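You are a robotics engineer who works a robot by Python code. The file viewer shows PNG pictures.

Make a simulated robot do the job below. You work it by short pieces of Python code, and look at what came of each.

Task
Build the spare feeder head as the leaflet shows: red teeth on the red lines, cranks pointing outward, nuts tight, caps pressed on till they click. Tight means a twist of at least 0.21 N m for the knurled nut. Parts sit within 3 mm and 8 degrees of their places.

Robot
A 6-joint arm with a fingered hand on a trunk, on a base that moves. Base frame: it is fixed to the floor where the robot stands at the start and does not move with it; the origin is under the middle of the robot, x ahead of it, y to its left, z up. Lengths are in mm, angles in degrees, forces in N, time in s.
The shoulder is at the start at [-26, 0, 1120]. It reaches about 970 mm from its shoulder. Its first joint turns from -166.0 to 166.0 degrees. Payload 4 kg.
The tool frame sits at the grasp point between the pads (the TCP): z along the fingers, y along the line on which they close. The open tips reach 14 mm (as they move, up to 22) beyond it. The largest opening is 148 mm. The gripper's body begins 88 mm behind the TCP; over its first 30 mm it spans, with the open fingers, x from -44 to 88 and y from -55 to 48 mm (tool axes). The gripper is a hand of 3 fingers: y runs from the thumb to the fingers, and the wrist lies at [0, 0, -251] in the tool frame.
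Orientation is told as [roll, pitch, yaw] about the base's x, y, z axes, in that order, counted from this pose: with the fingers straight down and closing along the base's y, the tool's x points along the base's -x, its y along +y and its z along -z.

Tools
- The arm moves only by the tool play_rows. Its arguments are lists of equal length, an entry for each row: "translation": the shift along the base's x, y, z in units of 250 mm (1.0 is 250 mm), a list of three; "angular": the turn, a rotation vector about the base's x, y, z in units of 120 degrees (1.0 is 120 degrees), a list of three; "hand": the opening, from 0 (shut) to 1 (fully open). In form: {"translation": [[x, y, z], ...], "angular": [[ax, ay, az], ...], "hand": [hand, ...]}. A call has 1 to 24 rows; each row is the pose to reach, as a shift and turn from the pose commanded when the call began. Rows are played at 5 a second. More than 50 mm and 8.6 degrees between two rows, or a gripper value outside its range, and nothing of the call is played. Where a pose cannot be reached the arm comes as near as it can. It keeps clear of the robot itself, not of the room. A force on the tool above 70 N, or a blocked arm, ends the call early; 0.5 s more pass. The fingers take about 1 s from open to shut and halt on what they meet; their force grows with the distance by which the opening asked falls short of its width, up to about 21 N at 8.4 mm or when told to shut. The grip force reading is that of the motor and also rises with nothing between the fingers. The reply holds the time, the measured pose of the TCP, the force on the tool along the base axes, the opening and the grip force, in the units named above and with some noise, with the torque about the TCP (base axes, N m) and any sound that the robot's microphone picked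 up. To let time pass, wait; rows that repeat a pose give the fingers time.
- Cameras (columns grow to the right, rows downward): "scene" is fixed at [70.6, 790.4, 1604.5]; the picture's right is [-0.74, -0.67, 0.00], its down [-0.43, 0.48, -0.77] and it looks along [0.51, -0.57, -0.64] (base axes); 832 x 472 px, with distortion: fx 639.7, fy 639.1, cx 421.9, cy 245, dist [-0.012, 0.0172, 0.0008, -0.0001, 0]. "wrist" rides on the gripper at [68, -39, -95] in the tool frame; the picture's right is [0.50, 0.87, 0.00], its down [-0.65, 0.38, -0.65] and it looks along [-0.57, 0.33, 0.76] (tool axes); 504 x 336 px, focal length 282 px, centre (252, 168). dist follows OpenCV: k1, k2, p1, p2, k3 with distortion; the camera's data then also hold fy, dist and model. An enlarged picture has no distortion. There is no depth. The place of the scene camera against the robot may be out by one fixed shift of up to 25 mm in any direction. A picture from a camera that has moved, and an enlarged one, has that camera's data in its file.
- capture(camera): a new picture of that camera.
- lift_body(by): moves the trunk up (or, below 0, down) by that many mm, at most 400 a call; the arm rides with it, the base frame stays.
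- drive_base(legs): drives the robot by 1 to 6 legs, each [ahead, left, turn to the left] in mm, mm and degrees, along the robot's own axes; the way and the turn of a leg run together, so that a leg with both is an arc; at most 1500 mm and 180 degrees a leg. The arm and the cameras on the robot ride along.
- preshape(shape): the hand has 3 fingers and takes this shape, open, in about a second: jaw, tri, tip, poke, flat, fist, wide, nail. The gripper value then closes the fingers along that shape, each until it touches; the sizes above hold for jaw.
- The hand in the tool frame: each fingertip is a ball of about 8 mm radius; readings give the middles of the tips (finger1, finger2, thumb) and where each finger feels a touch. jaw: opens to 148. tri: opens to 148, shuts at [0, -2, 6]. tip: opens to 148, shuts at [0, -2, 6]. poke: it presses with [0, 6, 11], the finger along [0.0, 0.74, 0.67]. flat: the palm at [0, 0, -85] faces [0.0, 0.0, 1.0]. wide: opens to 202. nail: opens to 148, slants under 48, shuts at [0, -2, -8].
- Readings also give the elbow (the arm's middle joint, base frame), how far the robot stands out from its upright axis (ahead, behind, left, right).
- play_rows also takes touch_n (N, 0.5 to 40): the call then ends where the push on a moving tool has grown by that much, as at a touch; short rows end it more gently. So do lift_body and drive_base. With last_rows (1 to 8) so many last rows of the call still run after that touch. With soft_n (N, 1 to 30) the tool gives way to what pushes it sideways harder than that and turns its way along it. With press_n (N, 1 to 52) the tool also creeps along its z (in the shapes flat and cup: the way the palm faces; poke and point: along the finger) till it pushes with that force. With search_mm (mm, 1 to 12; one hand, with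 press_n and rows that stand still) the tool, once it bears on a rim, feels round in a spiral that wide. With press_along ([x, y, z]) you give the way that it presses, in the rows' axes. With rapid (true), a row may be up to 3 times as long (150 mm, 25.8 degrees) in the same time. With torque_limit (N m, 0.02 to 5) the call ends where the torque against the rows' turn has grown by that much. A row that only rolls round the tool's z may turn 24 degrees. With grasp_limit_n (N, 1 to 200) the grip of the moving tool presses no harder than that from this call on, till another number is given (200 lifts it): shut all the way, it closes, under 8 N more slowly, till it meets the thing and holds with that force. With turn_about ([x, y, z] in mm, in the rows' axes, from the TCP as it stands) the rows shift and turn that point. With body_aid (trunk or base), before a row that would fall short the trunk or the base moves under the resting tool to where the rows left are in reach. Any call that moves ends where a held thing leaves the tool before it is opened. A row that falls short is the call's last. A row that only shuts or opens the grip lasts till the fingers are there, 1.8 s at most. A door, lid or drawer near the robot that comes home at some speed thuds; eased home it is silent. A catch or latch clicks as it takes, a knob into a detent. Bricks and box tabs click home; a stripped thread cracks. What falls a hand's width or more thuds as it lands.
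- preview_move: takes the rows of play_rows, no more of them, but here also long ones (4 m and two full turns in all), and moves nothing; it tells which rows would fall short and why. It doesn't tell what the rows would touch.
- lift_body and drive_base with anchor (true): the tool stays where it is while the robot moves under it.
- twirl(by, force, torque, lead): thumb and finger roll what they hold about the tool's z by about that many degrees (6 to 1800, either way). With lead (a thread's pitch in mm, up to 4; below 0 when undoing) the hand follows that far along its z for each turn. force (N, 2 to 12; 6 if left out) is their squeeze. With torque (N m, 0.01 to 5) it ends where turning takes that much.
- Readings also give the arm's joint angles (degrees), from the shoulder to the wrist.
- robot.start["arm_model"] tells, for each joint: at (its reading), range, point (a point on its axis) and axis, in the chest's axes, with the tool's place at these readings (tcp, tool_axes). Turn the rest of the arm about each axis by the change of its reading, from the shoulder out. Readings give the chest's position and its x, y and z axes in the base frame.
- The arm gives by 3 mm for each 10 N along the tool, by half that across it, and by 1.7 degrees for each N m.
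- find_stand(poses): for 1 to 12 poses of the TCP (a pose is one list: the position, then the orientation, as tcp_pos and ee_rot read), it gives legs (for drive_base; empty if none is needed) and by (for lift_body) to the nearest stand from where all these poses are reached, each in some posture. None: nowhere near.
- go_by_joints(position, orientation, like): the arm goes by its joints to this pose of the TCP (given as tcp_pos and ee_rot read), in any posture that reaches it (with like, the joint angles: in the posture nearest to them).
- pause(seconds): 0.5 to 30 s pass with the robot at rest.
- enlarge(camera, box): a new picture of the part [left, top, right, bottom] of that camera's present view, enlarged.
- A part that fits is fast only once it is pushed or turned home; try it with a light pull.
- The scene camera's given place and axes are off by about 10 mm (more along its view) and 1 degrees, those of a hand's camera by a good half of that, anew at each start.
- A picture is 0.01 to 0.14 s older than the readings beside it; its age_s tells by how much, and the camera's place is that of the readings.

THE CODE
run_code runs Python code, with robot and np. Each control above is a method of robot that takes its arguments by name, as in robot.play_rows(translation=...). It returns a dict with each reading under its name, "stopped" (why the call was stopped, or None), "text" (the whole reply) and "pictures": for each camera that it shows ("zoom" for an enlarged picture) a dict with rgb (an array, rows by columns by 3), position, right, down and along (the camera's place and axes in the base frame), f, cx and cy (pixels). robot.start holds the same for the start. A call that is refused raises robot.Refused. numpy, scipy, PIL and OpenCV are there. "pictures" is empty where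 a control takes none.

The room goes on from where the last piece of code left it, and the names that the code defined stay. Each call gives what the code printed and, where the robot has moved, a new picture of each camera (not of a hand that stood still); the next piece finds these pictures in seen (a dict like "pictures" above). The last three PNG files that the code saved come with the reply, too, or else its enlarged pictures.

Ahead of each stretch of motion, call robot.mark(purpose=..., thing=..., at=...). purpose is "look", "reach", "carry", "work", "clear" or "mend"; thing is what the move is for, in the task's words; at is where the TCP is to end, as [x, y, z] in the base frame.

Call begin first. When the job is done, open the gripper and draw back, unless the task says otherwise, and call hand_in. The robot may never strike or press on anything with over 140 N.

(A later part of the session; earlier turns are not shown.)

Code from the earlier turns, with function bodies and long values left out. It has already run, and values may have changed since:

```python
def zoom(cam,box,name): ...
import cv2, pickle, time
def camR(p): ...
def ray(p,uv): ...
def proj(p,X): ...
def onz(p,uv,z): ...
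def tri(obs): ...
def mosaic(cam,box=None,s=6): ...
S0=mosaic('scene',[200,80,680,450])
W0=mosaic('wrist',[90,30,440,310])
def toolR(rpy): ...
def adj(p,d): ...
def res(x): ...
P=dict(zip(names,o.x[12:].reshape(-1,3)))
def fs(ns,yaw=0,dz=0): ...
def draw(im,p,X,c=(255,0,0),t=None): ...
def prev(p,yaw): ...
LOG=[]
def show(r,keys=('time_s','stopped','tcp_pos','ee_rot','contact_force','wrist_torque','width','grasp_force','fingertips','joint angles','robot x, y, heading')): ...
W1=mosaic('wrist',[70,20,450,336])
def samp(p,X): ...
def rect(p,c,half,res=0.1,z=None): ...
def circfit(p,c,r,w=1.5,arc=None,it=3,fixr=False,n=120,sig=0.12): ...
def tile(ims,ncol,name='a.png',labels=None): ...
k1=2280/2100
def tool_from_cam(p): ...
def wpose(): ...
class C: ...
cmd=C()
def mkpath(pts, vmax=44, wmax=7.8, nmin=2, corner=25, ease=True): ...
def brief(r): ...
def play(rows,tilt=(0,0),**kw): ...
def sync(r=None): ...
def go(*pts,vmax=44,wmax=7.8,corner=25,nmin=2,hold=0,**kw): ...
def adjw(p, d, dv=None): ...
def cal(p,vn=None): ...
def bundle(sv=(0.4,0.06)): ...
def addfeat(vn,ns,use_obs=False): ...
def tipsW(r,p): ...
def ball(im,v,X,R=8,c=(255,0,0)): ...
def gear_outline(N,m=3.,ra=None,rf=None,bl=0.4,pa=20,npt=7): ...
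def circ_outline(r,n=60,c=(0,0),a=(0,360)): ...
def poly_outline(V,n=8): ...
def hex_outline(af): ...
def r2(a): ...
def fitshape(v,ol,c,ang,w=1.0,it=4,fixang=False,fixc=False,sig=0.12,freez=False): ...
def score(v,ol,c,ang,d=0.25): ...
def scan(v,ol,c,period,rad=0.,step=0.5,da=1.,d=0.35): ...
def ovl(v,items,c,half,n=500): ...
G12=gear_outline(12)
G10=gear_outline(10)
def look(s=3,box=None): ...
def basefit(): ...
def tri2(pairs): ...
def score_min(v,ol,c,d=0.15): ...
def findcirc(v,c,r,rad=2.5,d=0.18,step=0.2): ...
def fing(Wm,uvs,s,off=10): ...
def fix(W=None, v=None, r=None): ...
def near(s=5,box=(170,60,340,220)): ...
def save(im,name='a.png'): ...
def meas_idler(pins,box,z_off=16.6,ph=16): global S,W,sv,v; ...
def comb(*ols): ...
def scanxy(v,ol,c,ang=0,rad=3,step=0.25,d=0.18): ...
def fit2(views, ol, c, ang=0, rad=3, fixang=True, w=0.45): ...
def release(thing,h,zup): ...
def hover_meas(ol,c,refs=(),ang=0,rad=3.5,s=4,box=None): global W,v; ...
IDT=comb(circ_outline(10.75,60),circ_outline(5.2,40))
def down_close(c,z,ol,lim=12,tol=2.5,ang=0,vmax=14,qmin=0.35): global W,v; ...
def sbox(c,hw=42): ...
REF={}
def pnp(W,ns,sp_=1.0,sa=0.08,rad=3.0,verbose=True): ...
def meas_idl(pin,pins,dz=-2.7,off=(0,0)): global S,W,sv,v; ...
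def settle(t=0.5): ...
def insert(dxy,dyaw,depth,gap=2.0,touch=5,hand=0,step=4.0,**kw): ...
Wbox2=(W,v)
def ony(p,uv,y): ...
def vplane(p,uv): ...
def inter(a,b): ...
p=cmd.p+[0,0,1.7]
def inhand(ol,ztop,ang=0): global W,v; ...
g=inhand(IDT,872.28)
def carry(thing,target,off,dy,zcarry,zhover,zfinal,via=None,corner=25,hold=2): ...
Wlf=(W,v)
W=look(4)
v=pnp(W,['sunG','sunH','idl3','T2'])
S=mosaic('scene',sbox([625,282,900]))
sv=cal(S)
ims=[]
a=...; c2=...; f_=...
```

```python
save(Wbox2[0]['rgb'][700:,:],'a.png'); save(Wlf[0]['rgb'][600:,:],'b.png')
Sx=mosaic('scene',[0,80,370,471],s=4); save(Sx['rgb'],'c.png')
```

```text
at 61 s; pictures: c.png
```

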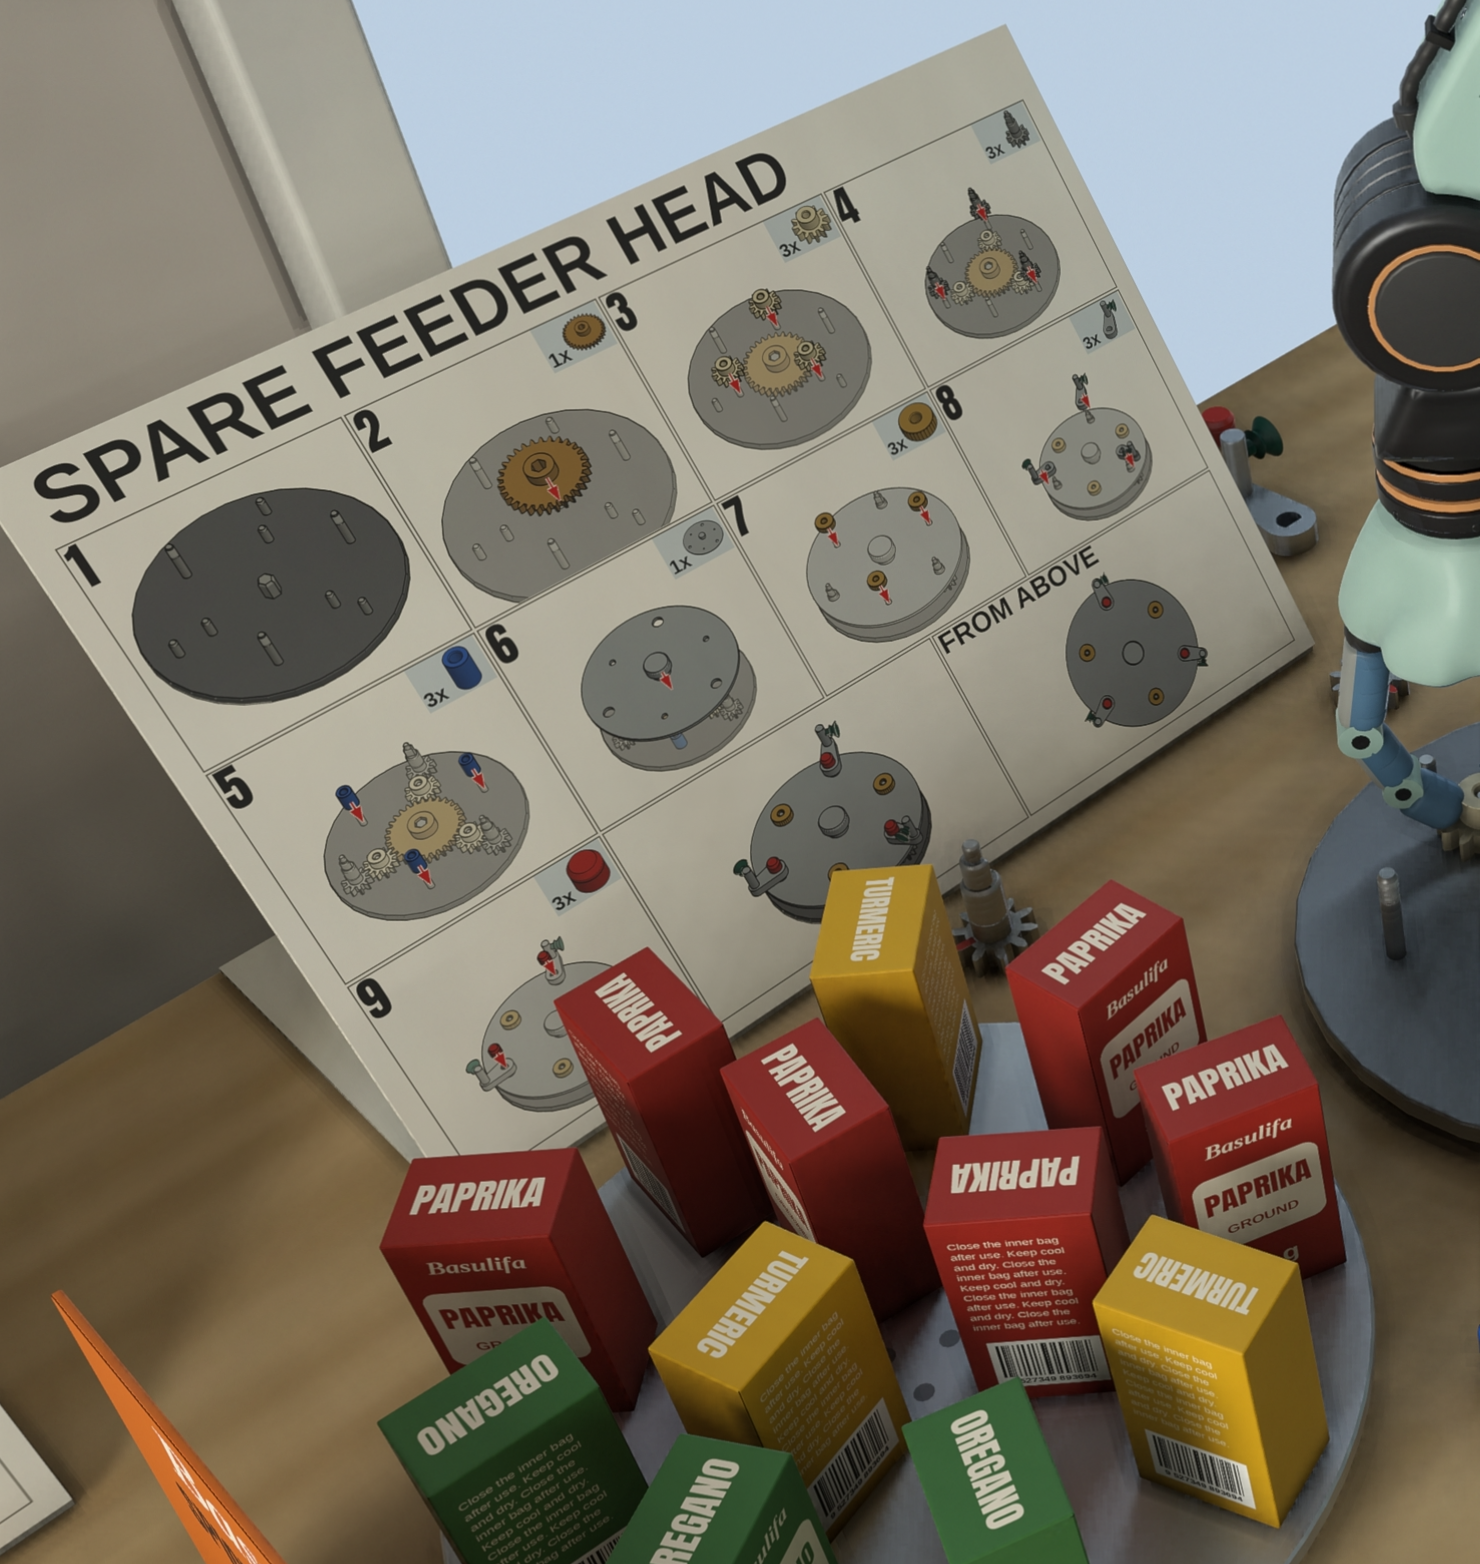

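View /workdir/runs/start0/a.png

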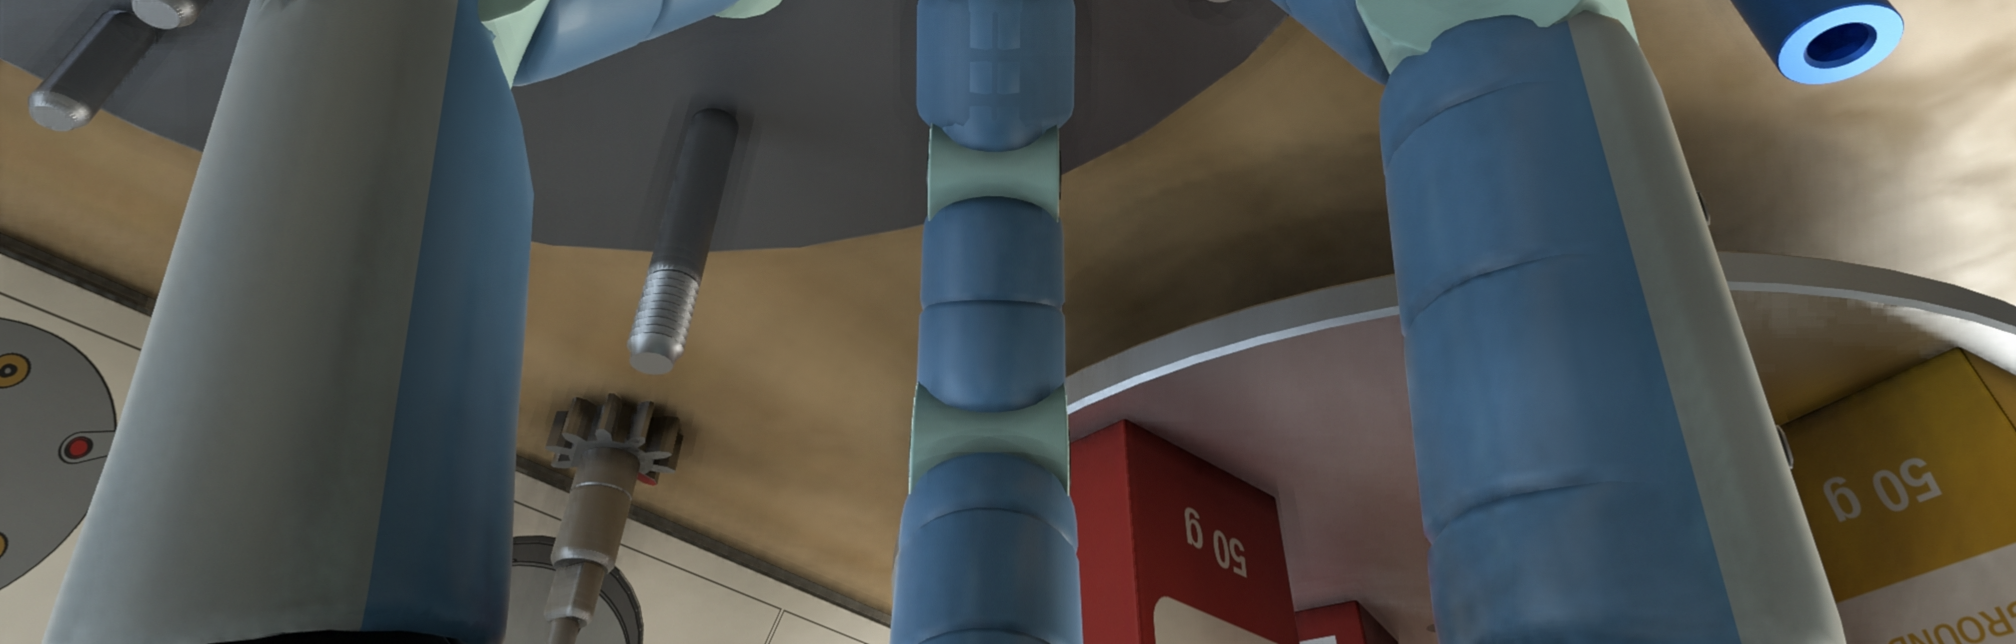

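View /workdir/runs/start0/b.png

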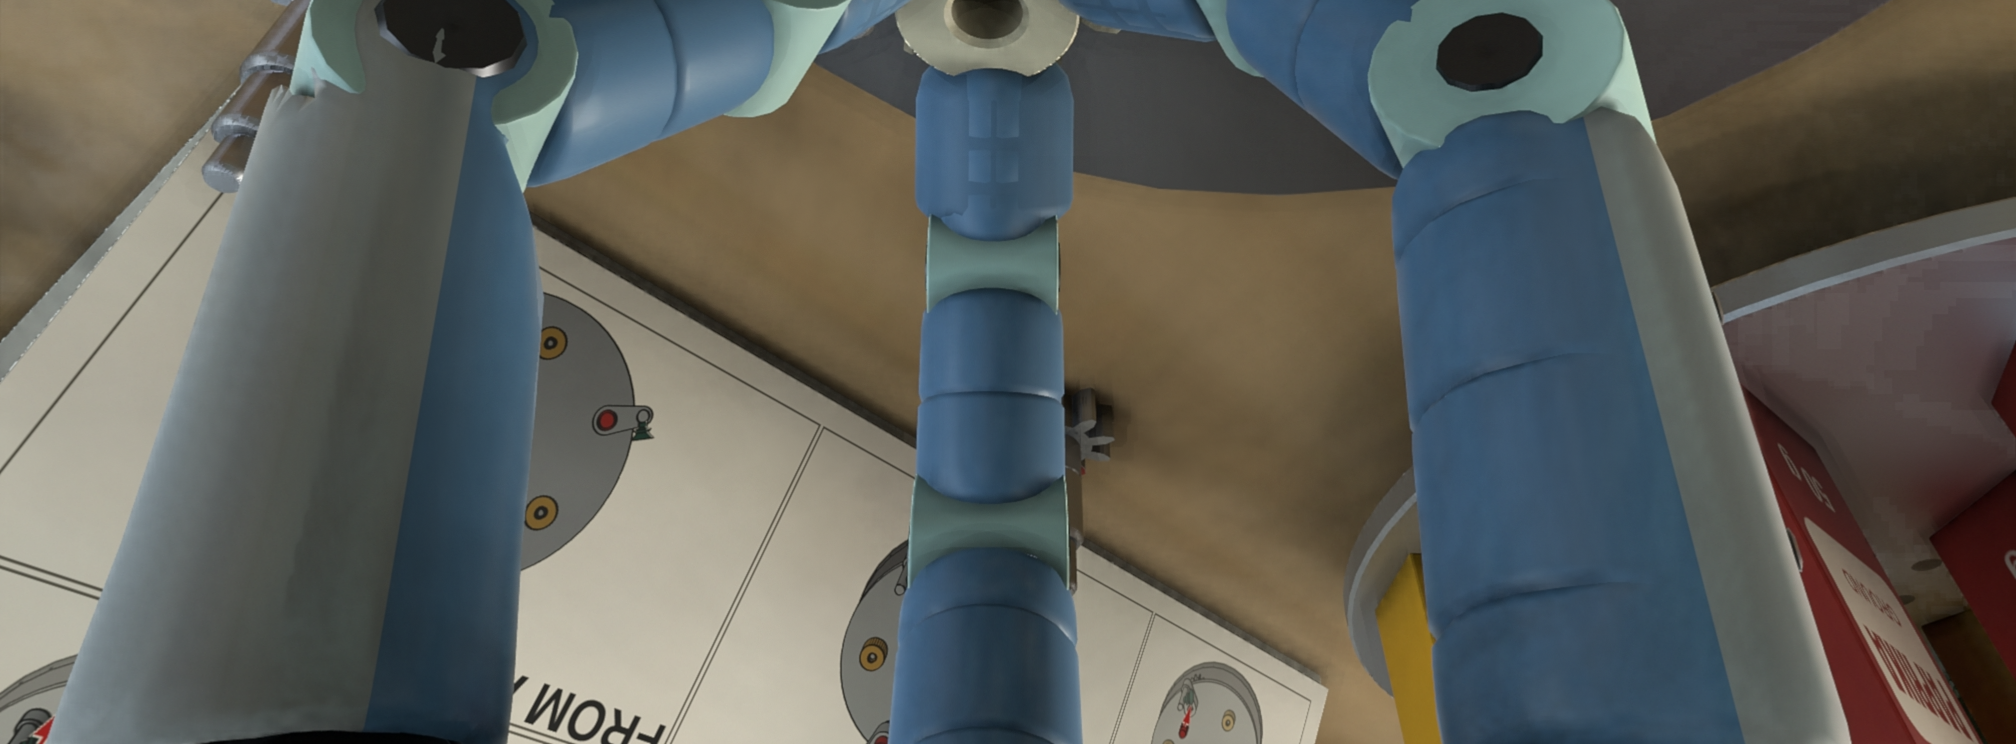

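```python
sx=cal(Sx); vb=Wbox2[1]; vl=Wlf[1]; w1c=cal(W1,'W1')
for a in [(1275,1197),(1126,1120)]: print('pap',tri([(vb,a),(sx,(1346,1262))]))
for b in [(1328,1447),(1281,1525)]: print('tur',tri([(vb,(1960,1049)),(sx,b)]))
L=[tri([(vl,(822,1026)),(sx,(1028,815))]),tri([(w1c,np.array((1474,1345))*k1),(sx,(1207,470))]),tri([(w1c,np.array((1504,1137))*k1),(sx,(1295,638))]),tri([(w1c,np.array((1441,1574))*k1),(sx,(1117,287))])]
for l in L: print(l)
LP=np.array([l[0] for l in L]); lc=LP.mean(0); ln=np.linalg.svd(LP-lc)[2][2]; ln*=-np.sign(ln[0]); print('normal',ln)
def onplane(p,uv): 
    o_,d=ray(p,uv); return o_+d*((lc-o_)@ln)/(d@ln)
print('corners',onplane(sx,(1005,25)),onplane(sx,(1312,645)),onplane(sx,(0,465)))
```

```text
pap (array([535.09, 462.39, 895.29]), [np.float64(31.63053345257909), np.float64(31.630533452579105)])
pap (array([552.23, 450.62, 877.04]), [np.float64(36.89204809381314), np.float64(36.892048093813024)])
tur (array([453.13, 524.35, 891.71]), [np.float64(0.5651379225862712), np.float64(0.5651379225864737)])
tur (array([450.58, 548.79, 880.72]), [np.float64(1.3376369422708545), np.float64(1.3376369422707712)])
(array([786.75, 392.55, 861.  ]), [np.float64(0.838550602474777), np.float64(0.8385506024748512)])
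(array([832.07, 244.3 , 937.42]), [np.float64(0.6212279813229081), np.float64(0.6212279813231122)])
(array([787.74, 242.57, 863.08]), [np.float64(0.11973441363969325), np.float64(0.11973441363977218)])
(array([ 875.54,  244.35, 1013.69]), [np.float64(0.23397370842561388), np.float64(0.23397370842558846)])
normal [-0.86 -0.    0.5 ]
corners [ 934.32  236.61 1113.97] [784.45 236.23 856.85] [ 932.92  644.21 1112.08]
at 61 s; pictures: none, as the robot has not moved
```

```python
for zb in (880.7,891.7):
    B=onz(sx,(1281,1525),zb); o_,d=ray(sx,(1245,1353)); t=((B-o_)[:2]@d[:2])/(d[:2]@d[:2]); zt=(o_+t*d)[2]; print(zb,B,zt)
    for nm,cs in {'tur_back':[(832,868),(932,866),(913,975),(811,982)],'pap_a':[(1006,968),(1112,881),(1182,920),(1078,1012)],'pap_b':[(1136,1065),(1283,1017),(1316,1083),(1163,1130)],'tur_f':[(1093,1303),(1155,1217),(1298,1265),(1245,1353)]}.items():
        print(' ',nm,[tuple(np.round(onz(sx,c_,zt)[:2])) for c_ in cs])
    print('  rim',[tuple(np.round(onz(sx,c_,zb+4)[:2])) for c_ in [(1000,1022),(1345,1185),(1373,1350),(1310,1560),(600,1188)]])
# spindle steps, seen from the side in the scene view
ims=[]
for n in ('spinA','spinB'):
    c=P[n].copy(); vv=cal(S0); d=c-vv['position']; a=np.array([d[1],-d[0],0]); a/=np.linalg.norm(a)
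    zs=np.arange(915,845,-0.1); us=np.arange(-20,20,0.1)
    X=np.array([c[0],c[1],0])+us[None,:,None]*a+zs[:,None,None]*np.array([0,0,1.]); im=samp(vv,X).astype(np.uint8).copy()
    for z in range(0,60,5): cv2.line(im,(0,int((915-850.5-z)*10)),(40,int((915-850.5-z)*10)),(255,0,0)); cv2.putText(im,str(z),(42,int((915-850.5-z)*10)+4),0,0.45,(255,0,0))
    ims.append(im)
tile(ims,2)
```

```text
880.7 [449.12 548.64 880.7 ] 972.0628898450676
  tur_back [(np.float64(709.0), np.float64(512.0)), (np.float64(683.0), np.float64(489.0)), (np.float64(645.0), np.float64(524.0)), (np.float64(669.0), np.float64(548.0))]
  pap_a [(np.float64(624.0), np.float64(501.0)), (np.float64(630.0), np.float64(452.0)), (np.float64(597.0), np.float64(448.0)), (np.float64(591.0), np.float64(498.0))]
  pap_b [(np.float64(558.0), np.float64(500.0)), (np.float64(538.0), np.float64(455.0)), (np.float64(509.0), np.float64(467.0)), (np.float64(531.0), np.float64(511.0))]
  tur_f [(np.float64(496.0), np.float64(567.0)), (np.float64(507.0), np.float64(535.0)), (np.float64(461.0), np.float64(518.0)), (np.float64(449.0), np.float64(549.0))]
  rim [(np.float64(682.0), np.float64(480.0)), (np.float64(529.0), np.float64(447.0)), (np.float64(472.0), np.float64(487.0)), (np.float64(431.0), np.float64(552.0)), (np.float64(725.0), np.float64(620.0))]
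891.7 [443.19 552.23 891.7 ] 981.6684168108038
  tur_back [(np.float64(699.0), np.float64(516.0)), (np.float64(674.0), np.float64(493.0)), (np.float64(636.0), np.float64(528.0)), (np.float64(659.0), np.float64(552.0))]
  pap_a [(np.float64(616.0), np.float64(506.0)), (np.float64(621.0), np.float64(457.0)), (np.float64(589.0), np.float64(454.0)), (np.float64(582.0), np.float64(502.0))]
  pap_b [(np.float64(551.0), np.float64(504.0)), (np.float64(531.0), np.float64(460.0)), (np.float64(502.0), np.float64(472.0)), (np.float64(524.0), np.float64(516.0))]
  tur_f [(np.float64(489.0), np.float64(570.0)), (np.float64(500.0), np.float64(538.0)), (np.float64(454.0), np.float64(522.0)), (np.float64(443.0), np.float64(552.0))]
  rim [(np.float64(673.0), np.float64(485.0)), (np.float64(522.0), np.float64(453.0)), (np.float64(466.0), np.float64(492.0)), (np.float64(426.0), np.float64(556.0)), (np.float64(715.0), np.float64(622.0))]
at 61 s; pictures: a.png
```

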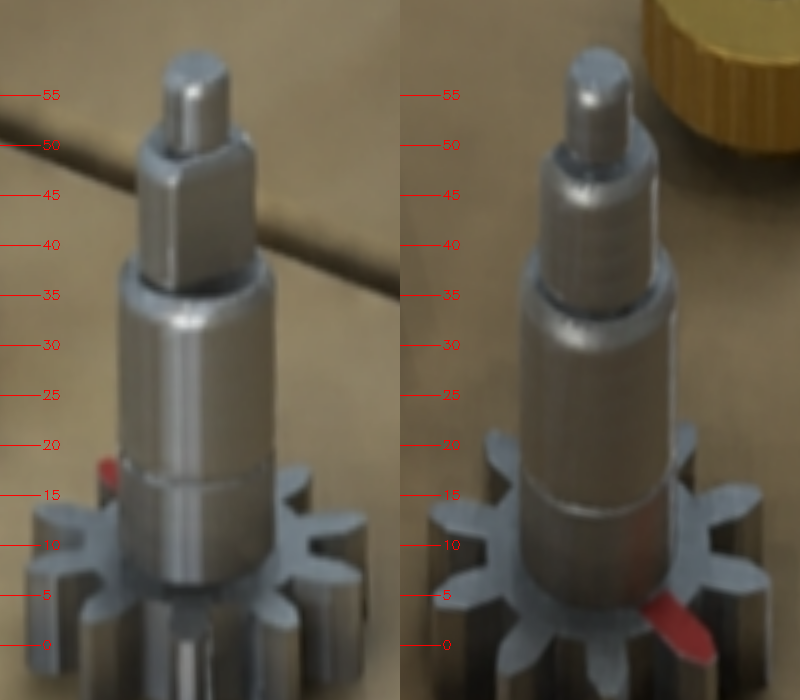

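```python
def release(thing,h,zup,dz=1.0):
    robot.mark(purpose='clear',thing=thing,at=[float(cmd.p[0]),float(cmd.p[1]),float(zup)])
    r=play([(*cmd.p,cmd.yaw,h)]); fix(); return r
P['spinA']=np.array([861.1,-258.9,908.]);P['spinB']=np.array([746.15,236.65,908.]);P['spinC']=np.array([745.6,441.7,908.])
release('third cream gear',0.21,950)
s=P['spinA']; robot.mark(purpose='reach',thing='first spindle gear',at=[s[0],s[1],888])
p=cmd.p.copy(); yw=40
r=go((p[0],p[1],958,cmd.yaw,0.21),(s[0],s[1],958,yw,0.21),(s[0],s[1],927,yw,0.21),corner=25,hold=1)
def spin_table(s,ph,refs=()):
    global W,v
    W=look(4); v=pnp(W,list(refs)) if refs else cal(W); tp=tool_from_cam(W)[0]+(v['d'][:3] if refs else 0)
    cc,_=scanxy(v,G10,np.array([s[0],s[1],860.5]),ph,4.5); f_=fitshape(v,G10,cc,ph,w=0.6); print('gear',f_[:4],'tool',tp,LOG[-1]['tcp_pos'])
    t_=findcirc(v,np.array([f_[0][0],f_[0][1],908.]),2.4,2.5); print('top',t_)
    tile([ovl(v,[(G10,f_[0],f_[1]),(circ_outline(t_[1],30),t_[0],0)],f_[0],45,700),cv2.resize(W['rgb'],None,fx=0.5,fy=0.5)],2); return f_[0],f_[1],tp
c,ph,tp=spin_table(s,16.3,['H1','H2','H3','h1','h2','h3'])
```

```text
t 62.7 tcp [621.9, 286.5, 900.7] [-0.1, -0.4, 20.4] F [0.5, -0.4, 0.9] M [0.01, 0.05, -0.01] w 30.7 g 0.0 tips [[19.3, 10.8, 5.3], [-20.4, 12.4, 5.5], [-0.6, -23.2, 6.2]] | mean force: [0.44, -0.96, 0.87] ; touch: [[19.1, 10.4, 14.5], -, -] ; joints allow a turn about the tool's z of: [230.0, -110.0]
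t 66.5 tcp [860.7, -257.8, 930.7] [-0.2, -0.2, 39.8] F [0.8, 0.1, 0.5] M [0.05, 0.01, 0.04] w 30.1 g 0.0 tips [[20.0, 12.1, 5.3], [-20.4, 12.4, 5.5], [-0.6, -23.2, 6.2]] | joints allow a turn about the tool's z of: [330.0, -10.0]
pnp ['H2', 'H3', 'h1', 'h3'] [-2.18 -1.   -0.13  0.09 -0.11  0.06] res [0.01 0.03 0.01 0.03]
gear (array([ 861.05, -258.6 ,  860.5 ]), np.float64(16.31795309264981), np.float64(0.6214285714285714), np.float64(-0.20427603424419385)) tool [ 860.42 -258.49  928.75] [860.7, -257.8, 930.7]
top (array([ 861.17, -258.5 ,  908.  ]), np.float64(2.5579842716554153), np.float64(0.8666666666666667))
at 67 s; pictures: scene, wrist
```

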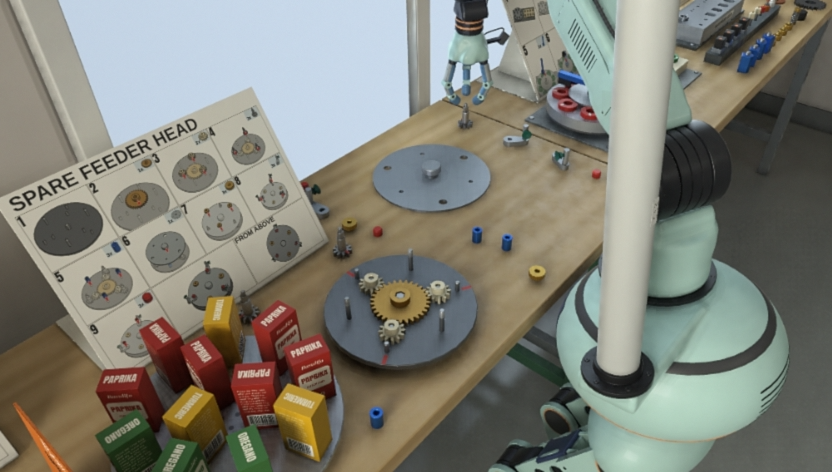

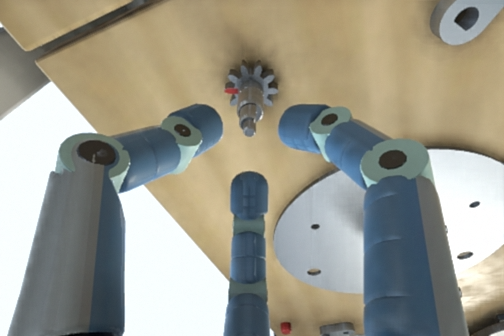

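```python
def spin_hand(ph,zg=860.5,show=True):
    global W,v
    W=near(5,(170,40,340,240)); v=cal(W); tp,e=tool_from_cam(W)
    t_=findcirc(v,np.array([tp[0],tp[1],zg+47.5]),2.55,4); c2,a=scan(v,G10,np.array([t_[0][0],t_[0][1],zg]),(ph-10,ph+10),2,0.5,1.); f_=fitshape(v,G10,c2,a,w=0.6)
    print('tool',tp,e,'top off',t_[0]-tp,round(t_[1],2),round(t_[2],2),'gear off',f_[0]-tp,'phase',round(f_[1],2),'q',round(f_[2],2))
    if show: tile([ovl(v,[(G10,f_[0],f_[1]),(circ_outline(t_[1],30),t_[0],0)],f_[0],30,500),cv2.resize(W['rgb'],None,fx=0.5,fy=0.5)],2)
    return f_[0],f_[1],tp,t_
def spin_grip(c,ph,tp):
    cmd.p=tp.copy()
    r=go((c[0],c[1],888,cmd.yaw,cmd.hand),vmax=22,hold=1)
    g=spin_hand(ph)
    if g[3][2]>0.5 and np.linalg.norm((g[3][0]-g[2])[:2])<3:
        r=play([(*cmd.p,cmd.yaw,0.0)],grasp_limit_n=7)
        return spin_hand(ph)
    print('NOT CLOSED')
g=spin_grip(c,ph,tp)
```

```text
t 67.7 tcp [861.7, -259.1, 886.9] [-0.3, -0.2, 39.8] F [-0.2, -0.1, -0.8] M [0.03, 0.01, 0.04] w 30.1 g 0.0 tips [[20.0, 12.1, 5.3], [-20.4, 12.4, 5.5], [-0.6, -23.2, 6.2]] | joints allow a turn about the tool's z of: [330.0, -10.0]
tool [ 862.19 -257.25  887.54] [-0.26 -0.18 39.8 ] top off [ 1.21  0.85 20.46] 2.62 0.87 gear off [  0.79   0.17 -27.04] phase 16.24 q 0.62
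t 69.1 tcp [861.7, -259.1, 886.7] [-0.3, -0.2, 39.8] F [0.5, 0.1, -1.0] M [0.01, -0.02, 0.0] w 11.0 g 7.1 tips [[10.2, 7.0, 5.5], [-11.8, 7.3, 5.8], [0.7, -13.6, 6.2]] | mean force: [0.0, 0.15, 0.06] ; touch: [[7.0, 2.3, 5.4], [-7.0, 3.2, 6.2], [0.4, -8.2, 6.2]] ; joints allow a turn about the tool's z of: [330.0, -10.0]
tool [ 862.18 -257.25  887.33] [-0.26 -0.17 39.8 ] top off [ 1.37  1.19 20.67] 2.62 0.85 gear off [  0.52   0.63 -26.83] phase 17.1 q 0.35
at 69 s; pictures: scene, wrist, a.png
```

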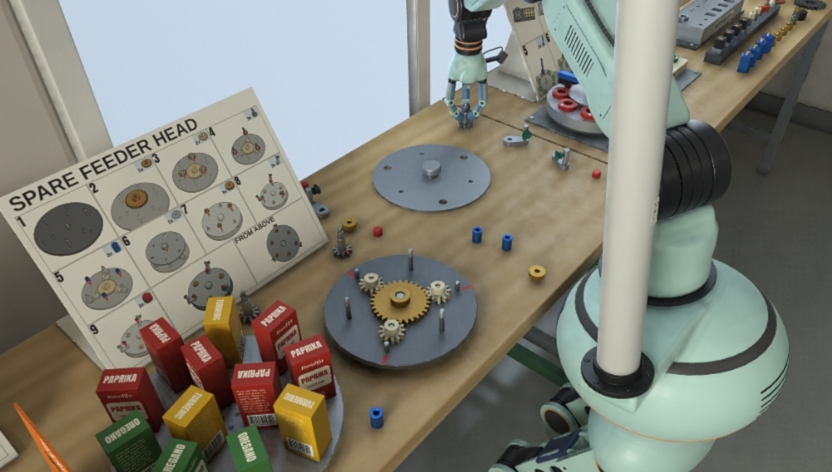

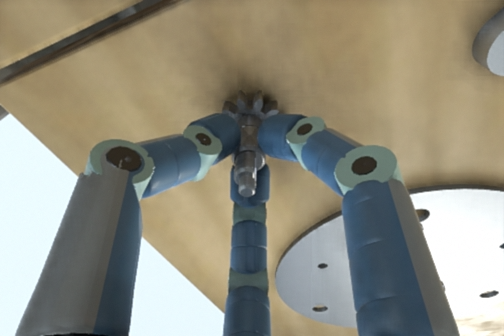

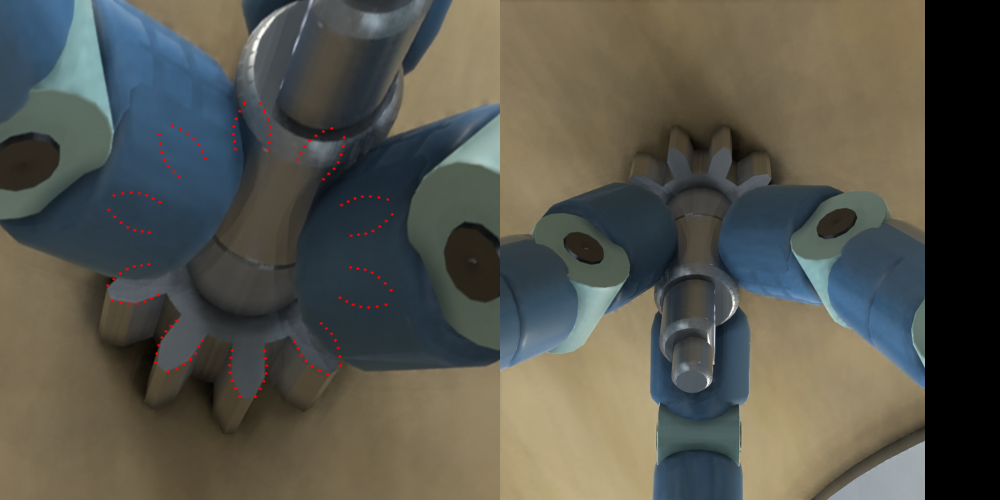

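```python
def joint(views,ol,c,ang,rad=2.5,arange=8,da=1.0,step=0.4,d=0.25):
    pts,nr=ol; g=np.arange(-rad,rad+1e-6,step); DX,DY=np.meshgrid(g,g); O=np.stack([DX.ravel(),DY.ravel()],1)+c[:2]; best=(-1,)
    for a in np.arange(ang-arange,ang+arange+1e-6,da):
        p_=pts@r2(a).T; n_=nr@r2(a).T; sc=0
        for vv in views:
            def S_(s):
                Q=O[:,None,:]+(p_+s*n_)[None]; return samp(vv,np.concatenate([Q,np.full(Q.shape[:2]+(1,),c[2])],-1))
            sc=sc+np.log(np.linalg.norm(S_(d-0.15)-S_(-d-0.15),axis=2)+3).mean(1)
        if sc.max()>best[0]: best=(sc.max(),O[sc.argmax()],a)
    c=np.array([*best[1],c[2]]); fs_=[fitshape(vv,ol,c,best[2],w=0.5) for vv in views]
    return c,best[2],fs_
REF['idl2']=(IDT,np.array([*P['I2'][:2],897.85]),0)
def meas_spin(pin,idl,refs,ang):
    global W,S,v,sv
    W=look(4); v=pnp(W,refs); tp=tool_from_cam(W)[0]+v['d'][:3]; S=mosaic('scene',sbox(tp)); sv=cal(S)
    t_=findcirc(v,np.array([tp[0],tp[1],tp[2]+20.5]),2.55,4); ts=findcirc(sv,t_[0],2.55,2.5); T,e=tri2([(v,t_[0]),(sv,ts[0])]); print('top',t_,ts,T,e,'tool',tp)
    zg=T[2]-47.5 if (ts[2]>0.6 and e[0]<0.3) else tp[2]-27
    c,a,fs_=joint([v,sv],G10,np.array([t_[0][0],t_[0][1],zg]),ang); print('joint',c,a); [print('  ',f[:3]) for f in fs_]
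    X,e=tri2([(v,fs_[0][0]),(sv,fs_[1][0])]); print('gear',X,e)
    ip=[]; ims=[ovl(vv,[(G10,f[0],f[1])],f[0],24,420) for vv,f in zip((v,sv),fs_)]
    for vv in (v,sv):
        c2,a2=scan(vv,G12,np.array([*P[idl][:2],885.9]),(11,21),0.4,0.4,0.5); f_=fitshape(vv,G12,c2,a2,w=0.5); ip.append((f_[0]-P[idl],round(f_[1],2),round(f_[2],2))); ims.append(ovl(vv,[(G12,f_[0],f_[1])],f_[0],24,420))
    print('idler',ip); tile(ims,2); print('need',P[pin][:2]-X[:2],'depth',X[2]-885.9); return X
fix(W)
r=play([(cmd.p[0],cmd.p[1],cmd.p[2],cmd.yaw,0)],grasp_limit_n=13) if False else None
def carry(thing,target,off,dy,zcarry,zhover,zfinal,via=None,corner=25,hold=2,**kw):
    y0=cmd.yaw; yw=y0+dy; t=np.array(target[:2])-r2(dy)@np.array(off[:2]); p=cmd.p.copy()
    robot.mark(purpose='carry',thing=thing,at=[float(t[0]),float(t[1]),float(zfinal)])
    pts=[(p[0],p[1],zcarry,y0+np.clip(dy,-6,6)*0.5,0)]+(via or [])+[(t[0],t[1],max(zcarry,zhover),yw,0)]
    if zhover<zcarry: pts.append((t[0],t[1],zhover,yw,0))
    return go(*pts,corner=corner,hold=hold,**kw)
r=carry('first spindle gear',P['P2'],g[0]-g[2],20.3,968,936,913,grasp_limit_n=13)
X=meas_spin('P2','I2',['sunG','sunH','idl3','idl2','T2','P3'],1.0)
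```

```text
t 73.0 tcp [656.0, 280.4, 933.4] [-0.2, -0.3, 60.2] F [0.3, 1.0, -0.8] M [0.03, -0.05, 0.01] w 12.7 g 13.6 tips [[10.3, 6.8, 4.7], [-11.1, 6.6, 4.3], [0.5, -13.7, 4.7]] | mean force: [0.37, -0.06, -1.28] ; touch: [[6.1, 3.2, 5.6], [-7.2, 4.2, 4.2], [-1.2, -7.8, 5.3]] ; joints allow a turn about the tool's z of: [280.0, -60.0]
pnp ['sunG', 'sunH', 'idl3', 'T2', 'P3'] [ 0.48 -2.79  0.41  0.15 -0.15  0.05] res [0.14 0.25 0.28 0.09 0.02]
top (array([657.78, 282.57, 953.28]), np.float64(2.700235272692771), np.float64(0.8833333333333333)) (array([659.14, 279.48, 953.28]), np.float64(2.8562116196350638), np.float64(0.475)) [657.68 280.76 954.92] [np.float64(0.05035584820871441), np.float64(0.05035584820870327)] tool [656.52 279.2  932.78]
joint [658.48 281.27 905.78] 0.0
   (array([658.37, 281.21, 905.78]), np.float64(0.2654519273448875), np.float64(0.30714285714285716))
   (array([658.27, 281.3 , 905.78]), np.float64(-0.2223130419696442), np.float64(0.37142857142857144))
gear [658.35 281.25 905.7 ] [np.float64(0.017300479495052073), np.float64(0.01730047949492131)]
idler [(array([-0.16,  0.41, -8.95]), np.float64(16.28), np.float64(0.51)), (array([-0.23,  0.49, -8.95]), np.float64(16.21), np.float64(0.3))]
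need [-0.66  1.48] depth 19.800166653976248
at 73 s; pictures: scene, wrist, a.png
```

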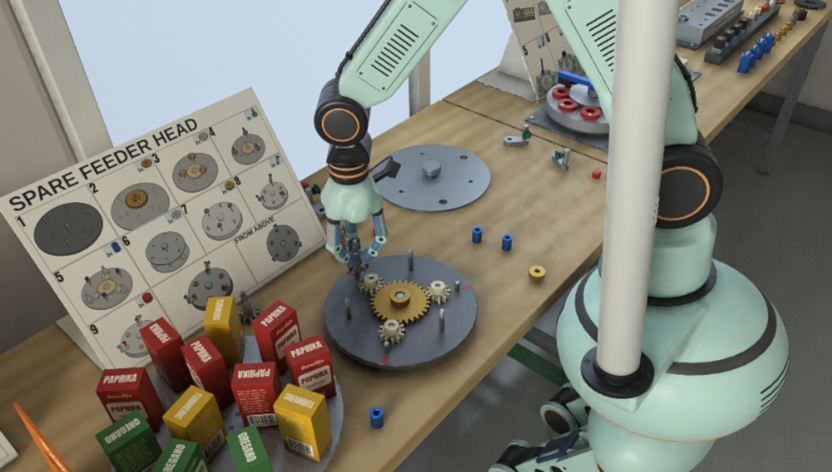

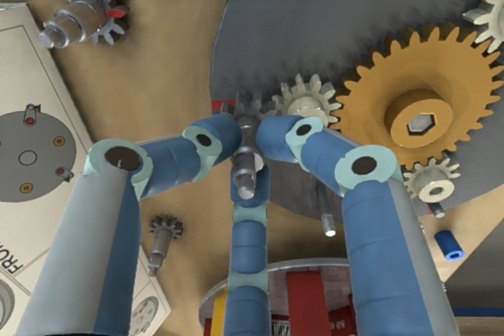

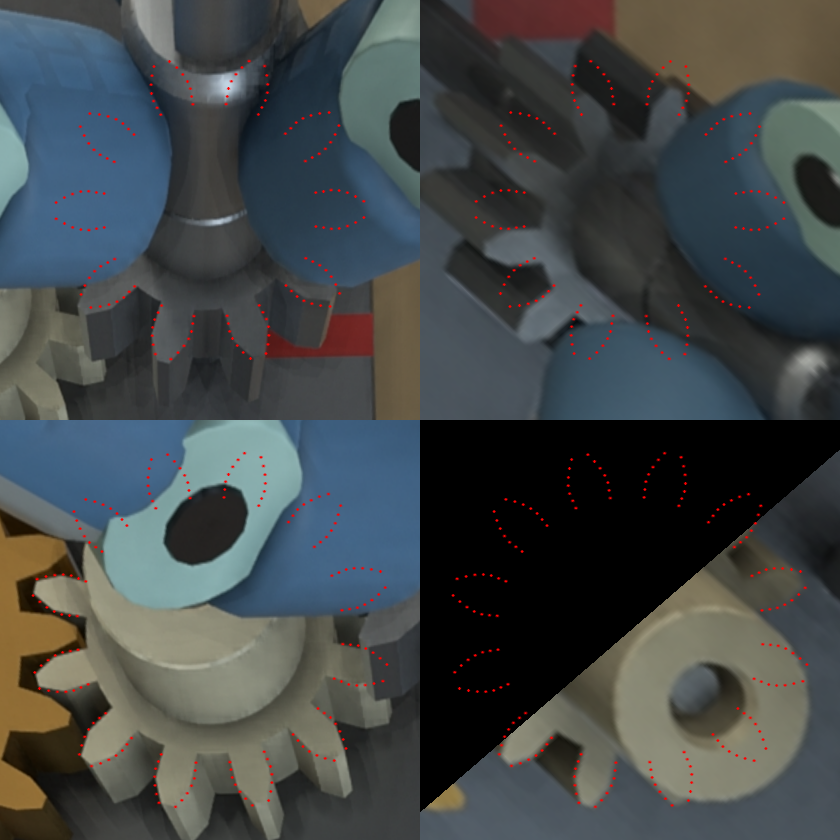

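```python
S=mosaic('scene',[310,215,410,315]); sv=cal(S)
c,a,fs_=joint([v,sv],G10,np.array([658,280,907.5]),1.0,rad=2,arange=6); print(c,a,[f[:3] for f in fs_])
tile([ovl(vv,[(G10,c,a)],c,22,600) for vv in (v,sv)],2); save(S['rgb'],'b.png')
```

```text
[657.6 279.2 907.5] 4.0 [(array([657.67, 279.09, 907.5 ]), np.float64(3.3209133401350988), np.float64(0.30714285714285716)), (array([657.86, 279.31, 907.5 ]), np.float64(4.512836820705963), np.float64(0.42857142857142855))]
at 73 s; pictures: a.png, b.png
```

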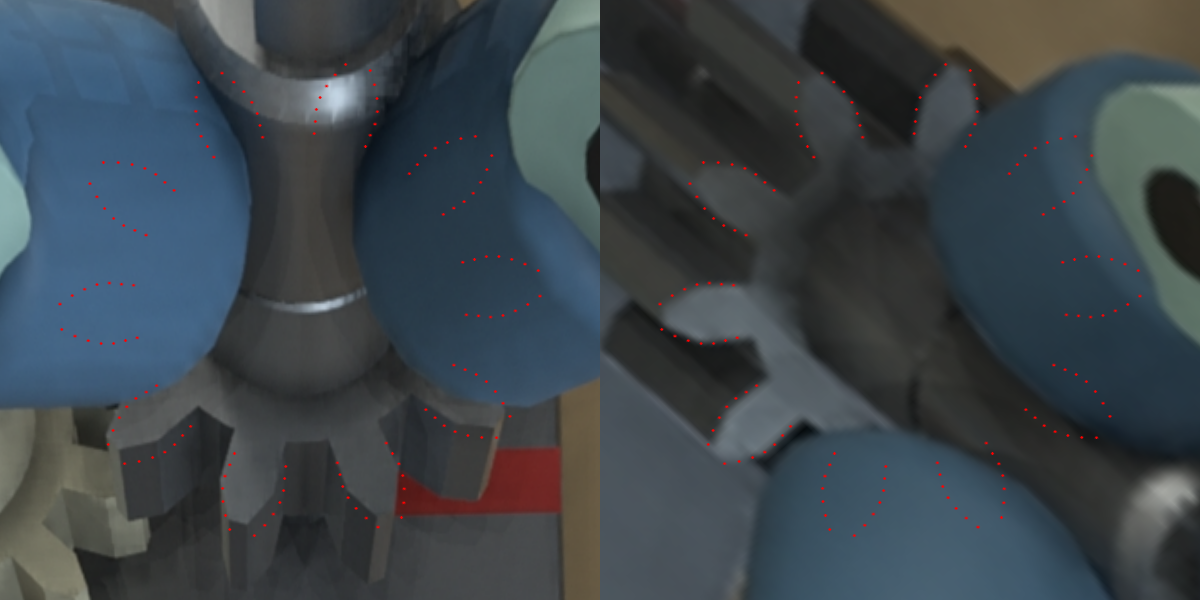

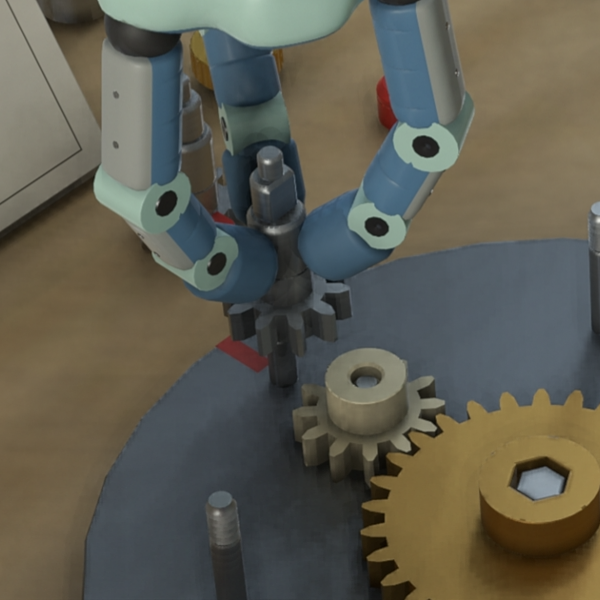

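```python
r=insert((0,3.5),-3.0,25.5,gap=2.6)
def check_spin(pin,refs):
    global W,S,v,sv
    W=look(4); v=pnp(W,refs); S=mosaic('scene',sbox([*P[pin][:2],915],48)); sv=cal(S); c0=np.array([*P[pin][:2],933.4])
    t_=findcirc(v,c0,2.55,3); ts=findcirc(sv,c0,2.55,2); T,e=tri2([(v,t_[0]),(sv,ts[0])]); print('top',t_[1:],ts[1:],T,e,'off',T-c0); save(S['rgb'])
check_spin('P2',['sunG','sunH','idl3','T2'])
```

```text
t 75.2 tcp [655.6, 283.8, 910.8] [-0.3, -0.3, 57.3] F [-0.5, 0.6, 1.1] M [0.07, 0.0, -0.05] w 12.1 g 12.8 tips [[10.5, 5.7, 5.5], [-11.3, 5.8, 4.9], [-0.2, -13.7, 5.8]] | touch: [[6.2, 2.5, 5.4], [-8.5, 4.2, 5.1], [-0.8, -8.6, 5.3]] ; joints allow a turn about the tool's z of: [270.0, -60.0]
went down 22.6
pnp ['sunG', 'sunH', 'idl3'] [ 0.93 -2.34 -0.98  0.02  0.02 -0.02] res [0.18 0.3  0.03]
top (np.float64(2.639090528468319), np.float64(0.85)) (np.float64(2.666463145414281), np.float64(0.5416666666666666)) [658.16 282.87 933.55] [np.float64(0.002112546335203674), np.float64(0.0021125463352491903)] off [0.46 0.14 0.15]
at 75 s; pictures: scene, wrist, a.png
```

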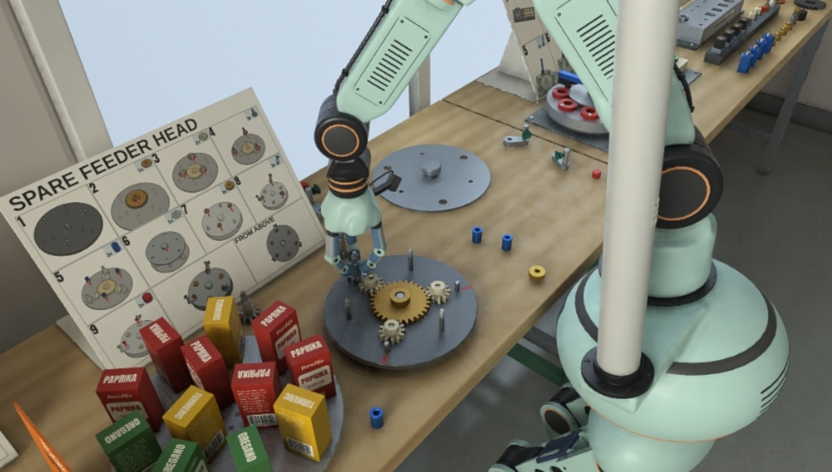

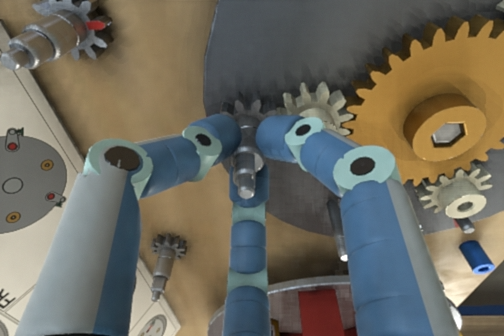

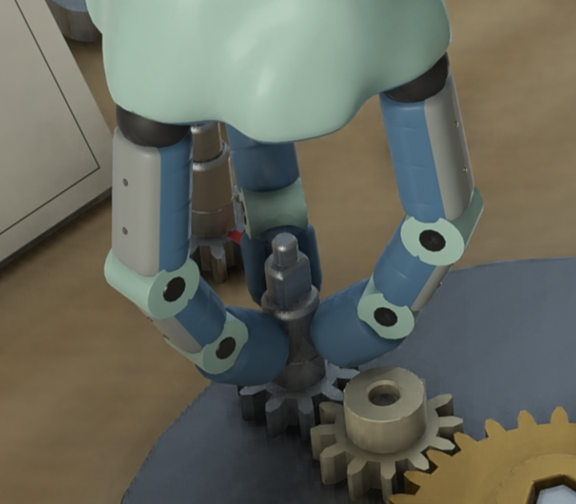

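```python
release('first spindle gear',0.19,960)
s=P['spinC']; robot.mark(purpose='reach',thing='second spindle gear',at=[s[0],s[1],888])
p=cmd.p.copy(); yw=20
r=go((p[0],p[1],964,cmd.yaw,0.19),(s[0],s[1],964,yw,0.19),(s[0],s[1],930,yw,0.19),corner=14,hold=1)
c,ph,tp=spin_table(s,10.6); save(cv2.resize(W['rgb'],None,fx=0.6,fy=0.6))
```

```text
t 76.2 tcp [656.1, 284.0, 910.4] [-0.3, -0.3, 57.3] F [0.4, 0.4, 0.5] M [0.03, -0.04, -0.02] w 29.3 g 0.1 tips [[19.1, 11.2, 6.4], [-19.3, 11.4, 5.7], [-0.3, -22.8, 6.3]] | mean force: [-0.32, 0.1, 1.12] ; joints allow a turn about the tool's z of: [270.0, -60.0]
t 78.5 tcp [744.6, 440.5, 929.3] [-0.2, -0.2, 20.2] F [-0.6, 0.3, -0.4] M [0.02, -0.02, 0.01] w 28.9 g 0.1 tips [[19.1, 11.2, 6.4], [-19.3, 11.4, 5.7], [-0.7, -22.3, 5.8]] | joints allow a turn about the tool's z of: [230.0, -100.0]
gear (array([745.91, 445.46, 860.5 ]), np.float64(10.40334672024994), np.float64(0.65), np.float64(-0.1543823820335941)) tool [745.67 441.38 929.91] [744.6, 440.5, 929.3]
top (array([746.16, 445.69, 908.  ]), np.float64(2.5935797626822477), np.float64(0.8416666666666667))
at 78 s; pictures: scene, wrist, a.png
```

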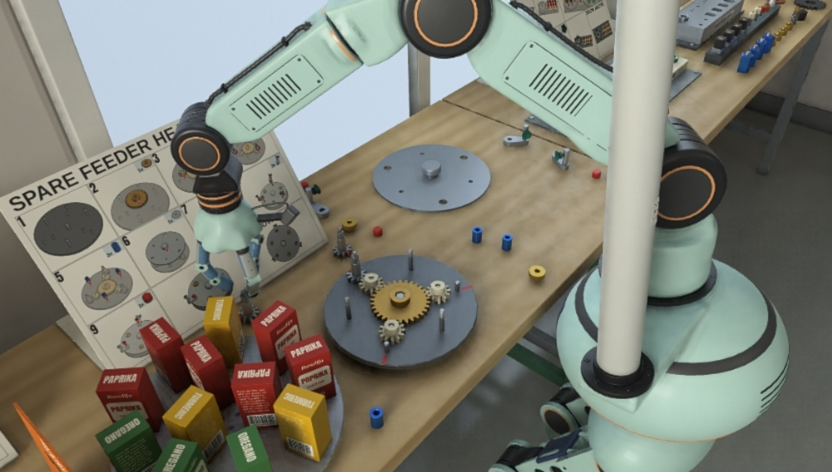

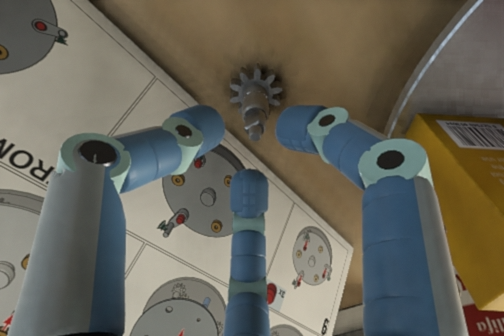

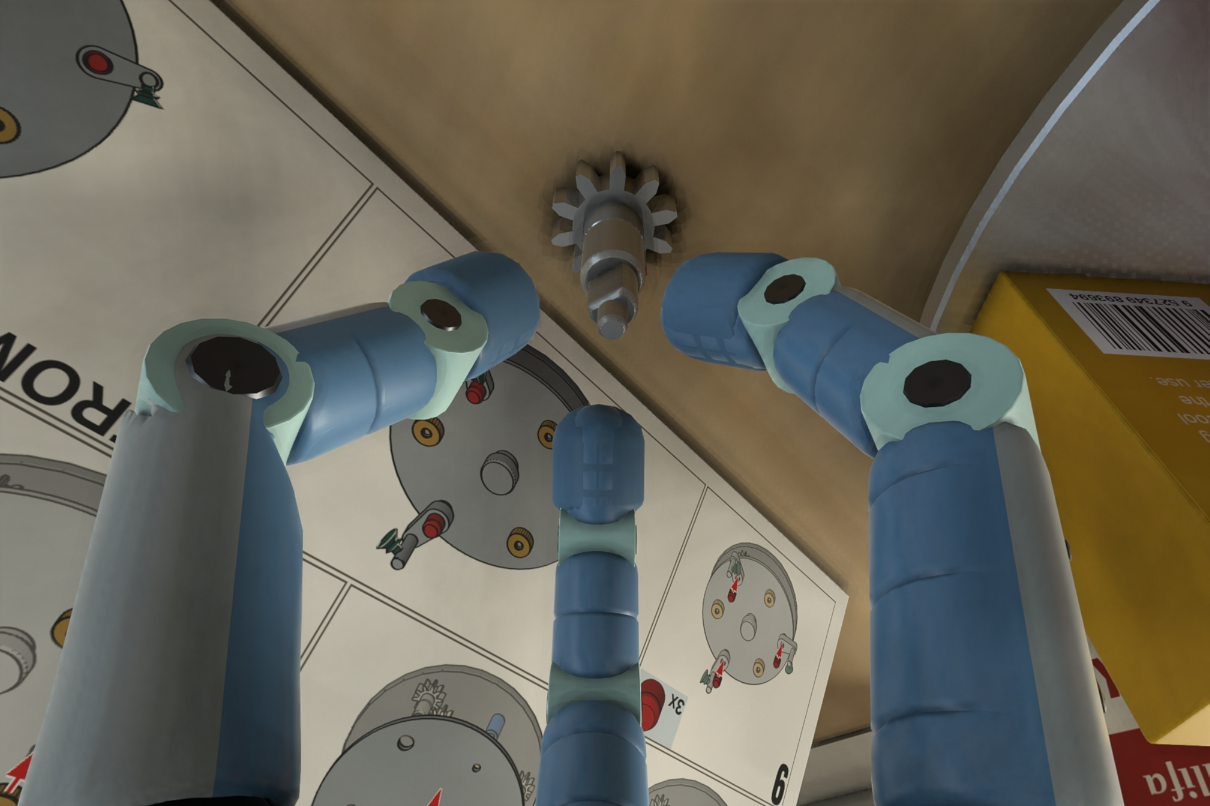

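```python
g=spin_grip(c,ph,tp)
```

```text
t 79.6 tcp [747.6, 445.0, 889.2] [-0.2, -0.2, 20.2] F [0.1, -0.2, -0.4] M [-0.01, -0.02, -0.01] w 28.9 g 0.0 tips [[19.1, 11.2, 6.4], [-19.3, 11.4, 5.7], [-0.7, -22.3, 5.8]] | joints allow a turn about the tool's z of: [230.0, -110.0]
tool [748.76 445.81 888.6 ] [-0.13 -0.08 20.19] top off [-2.86 -2.2  19.4 ] 2.54 0.76 gear off [ -2.94  -2.26 -28.1 ] phase 10.27 q 0.49
NOT CLOSED
at 80 s; pictures: scene, wrist, a.png
```

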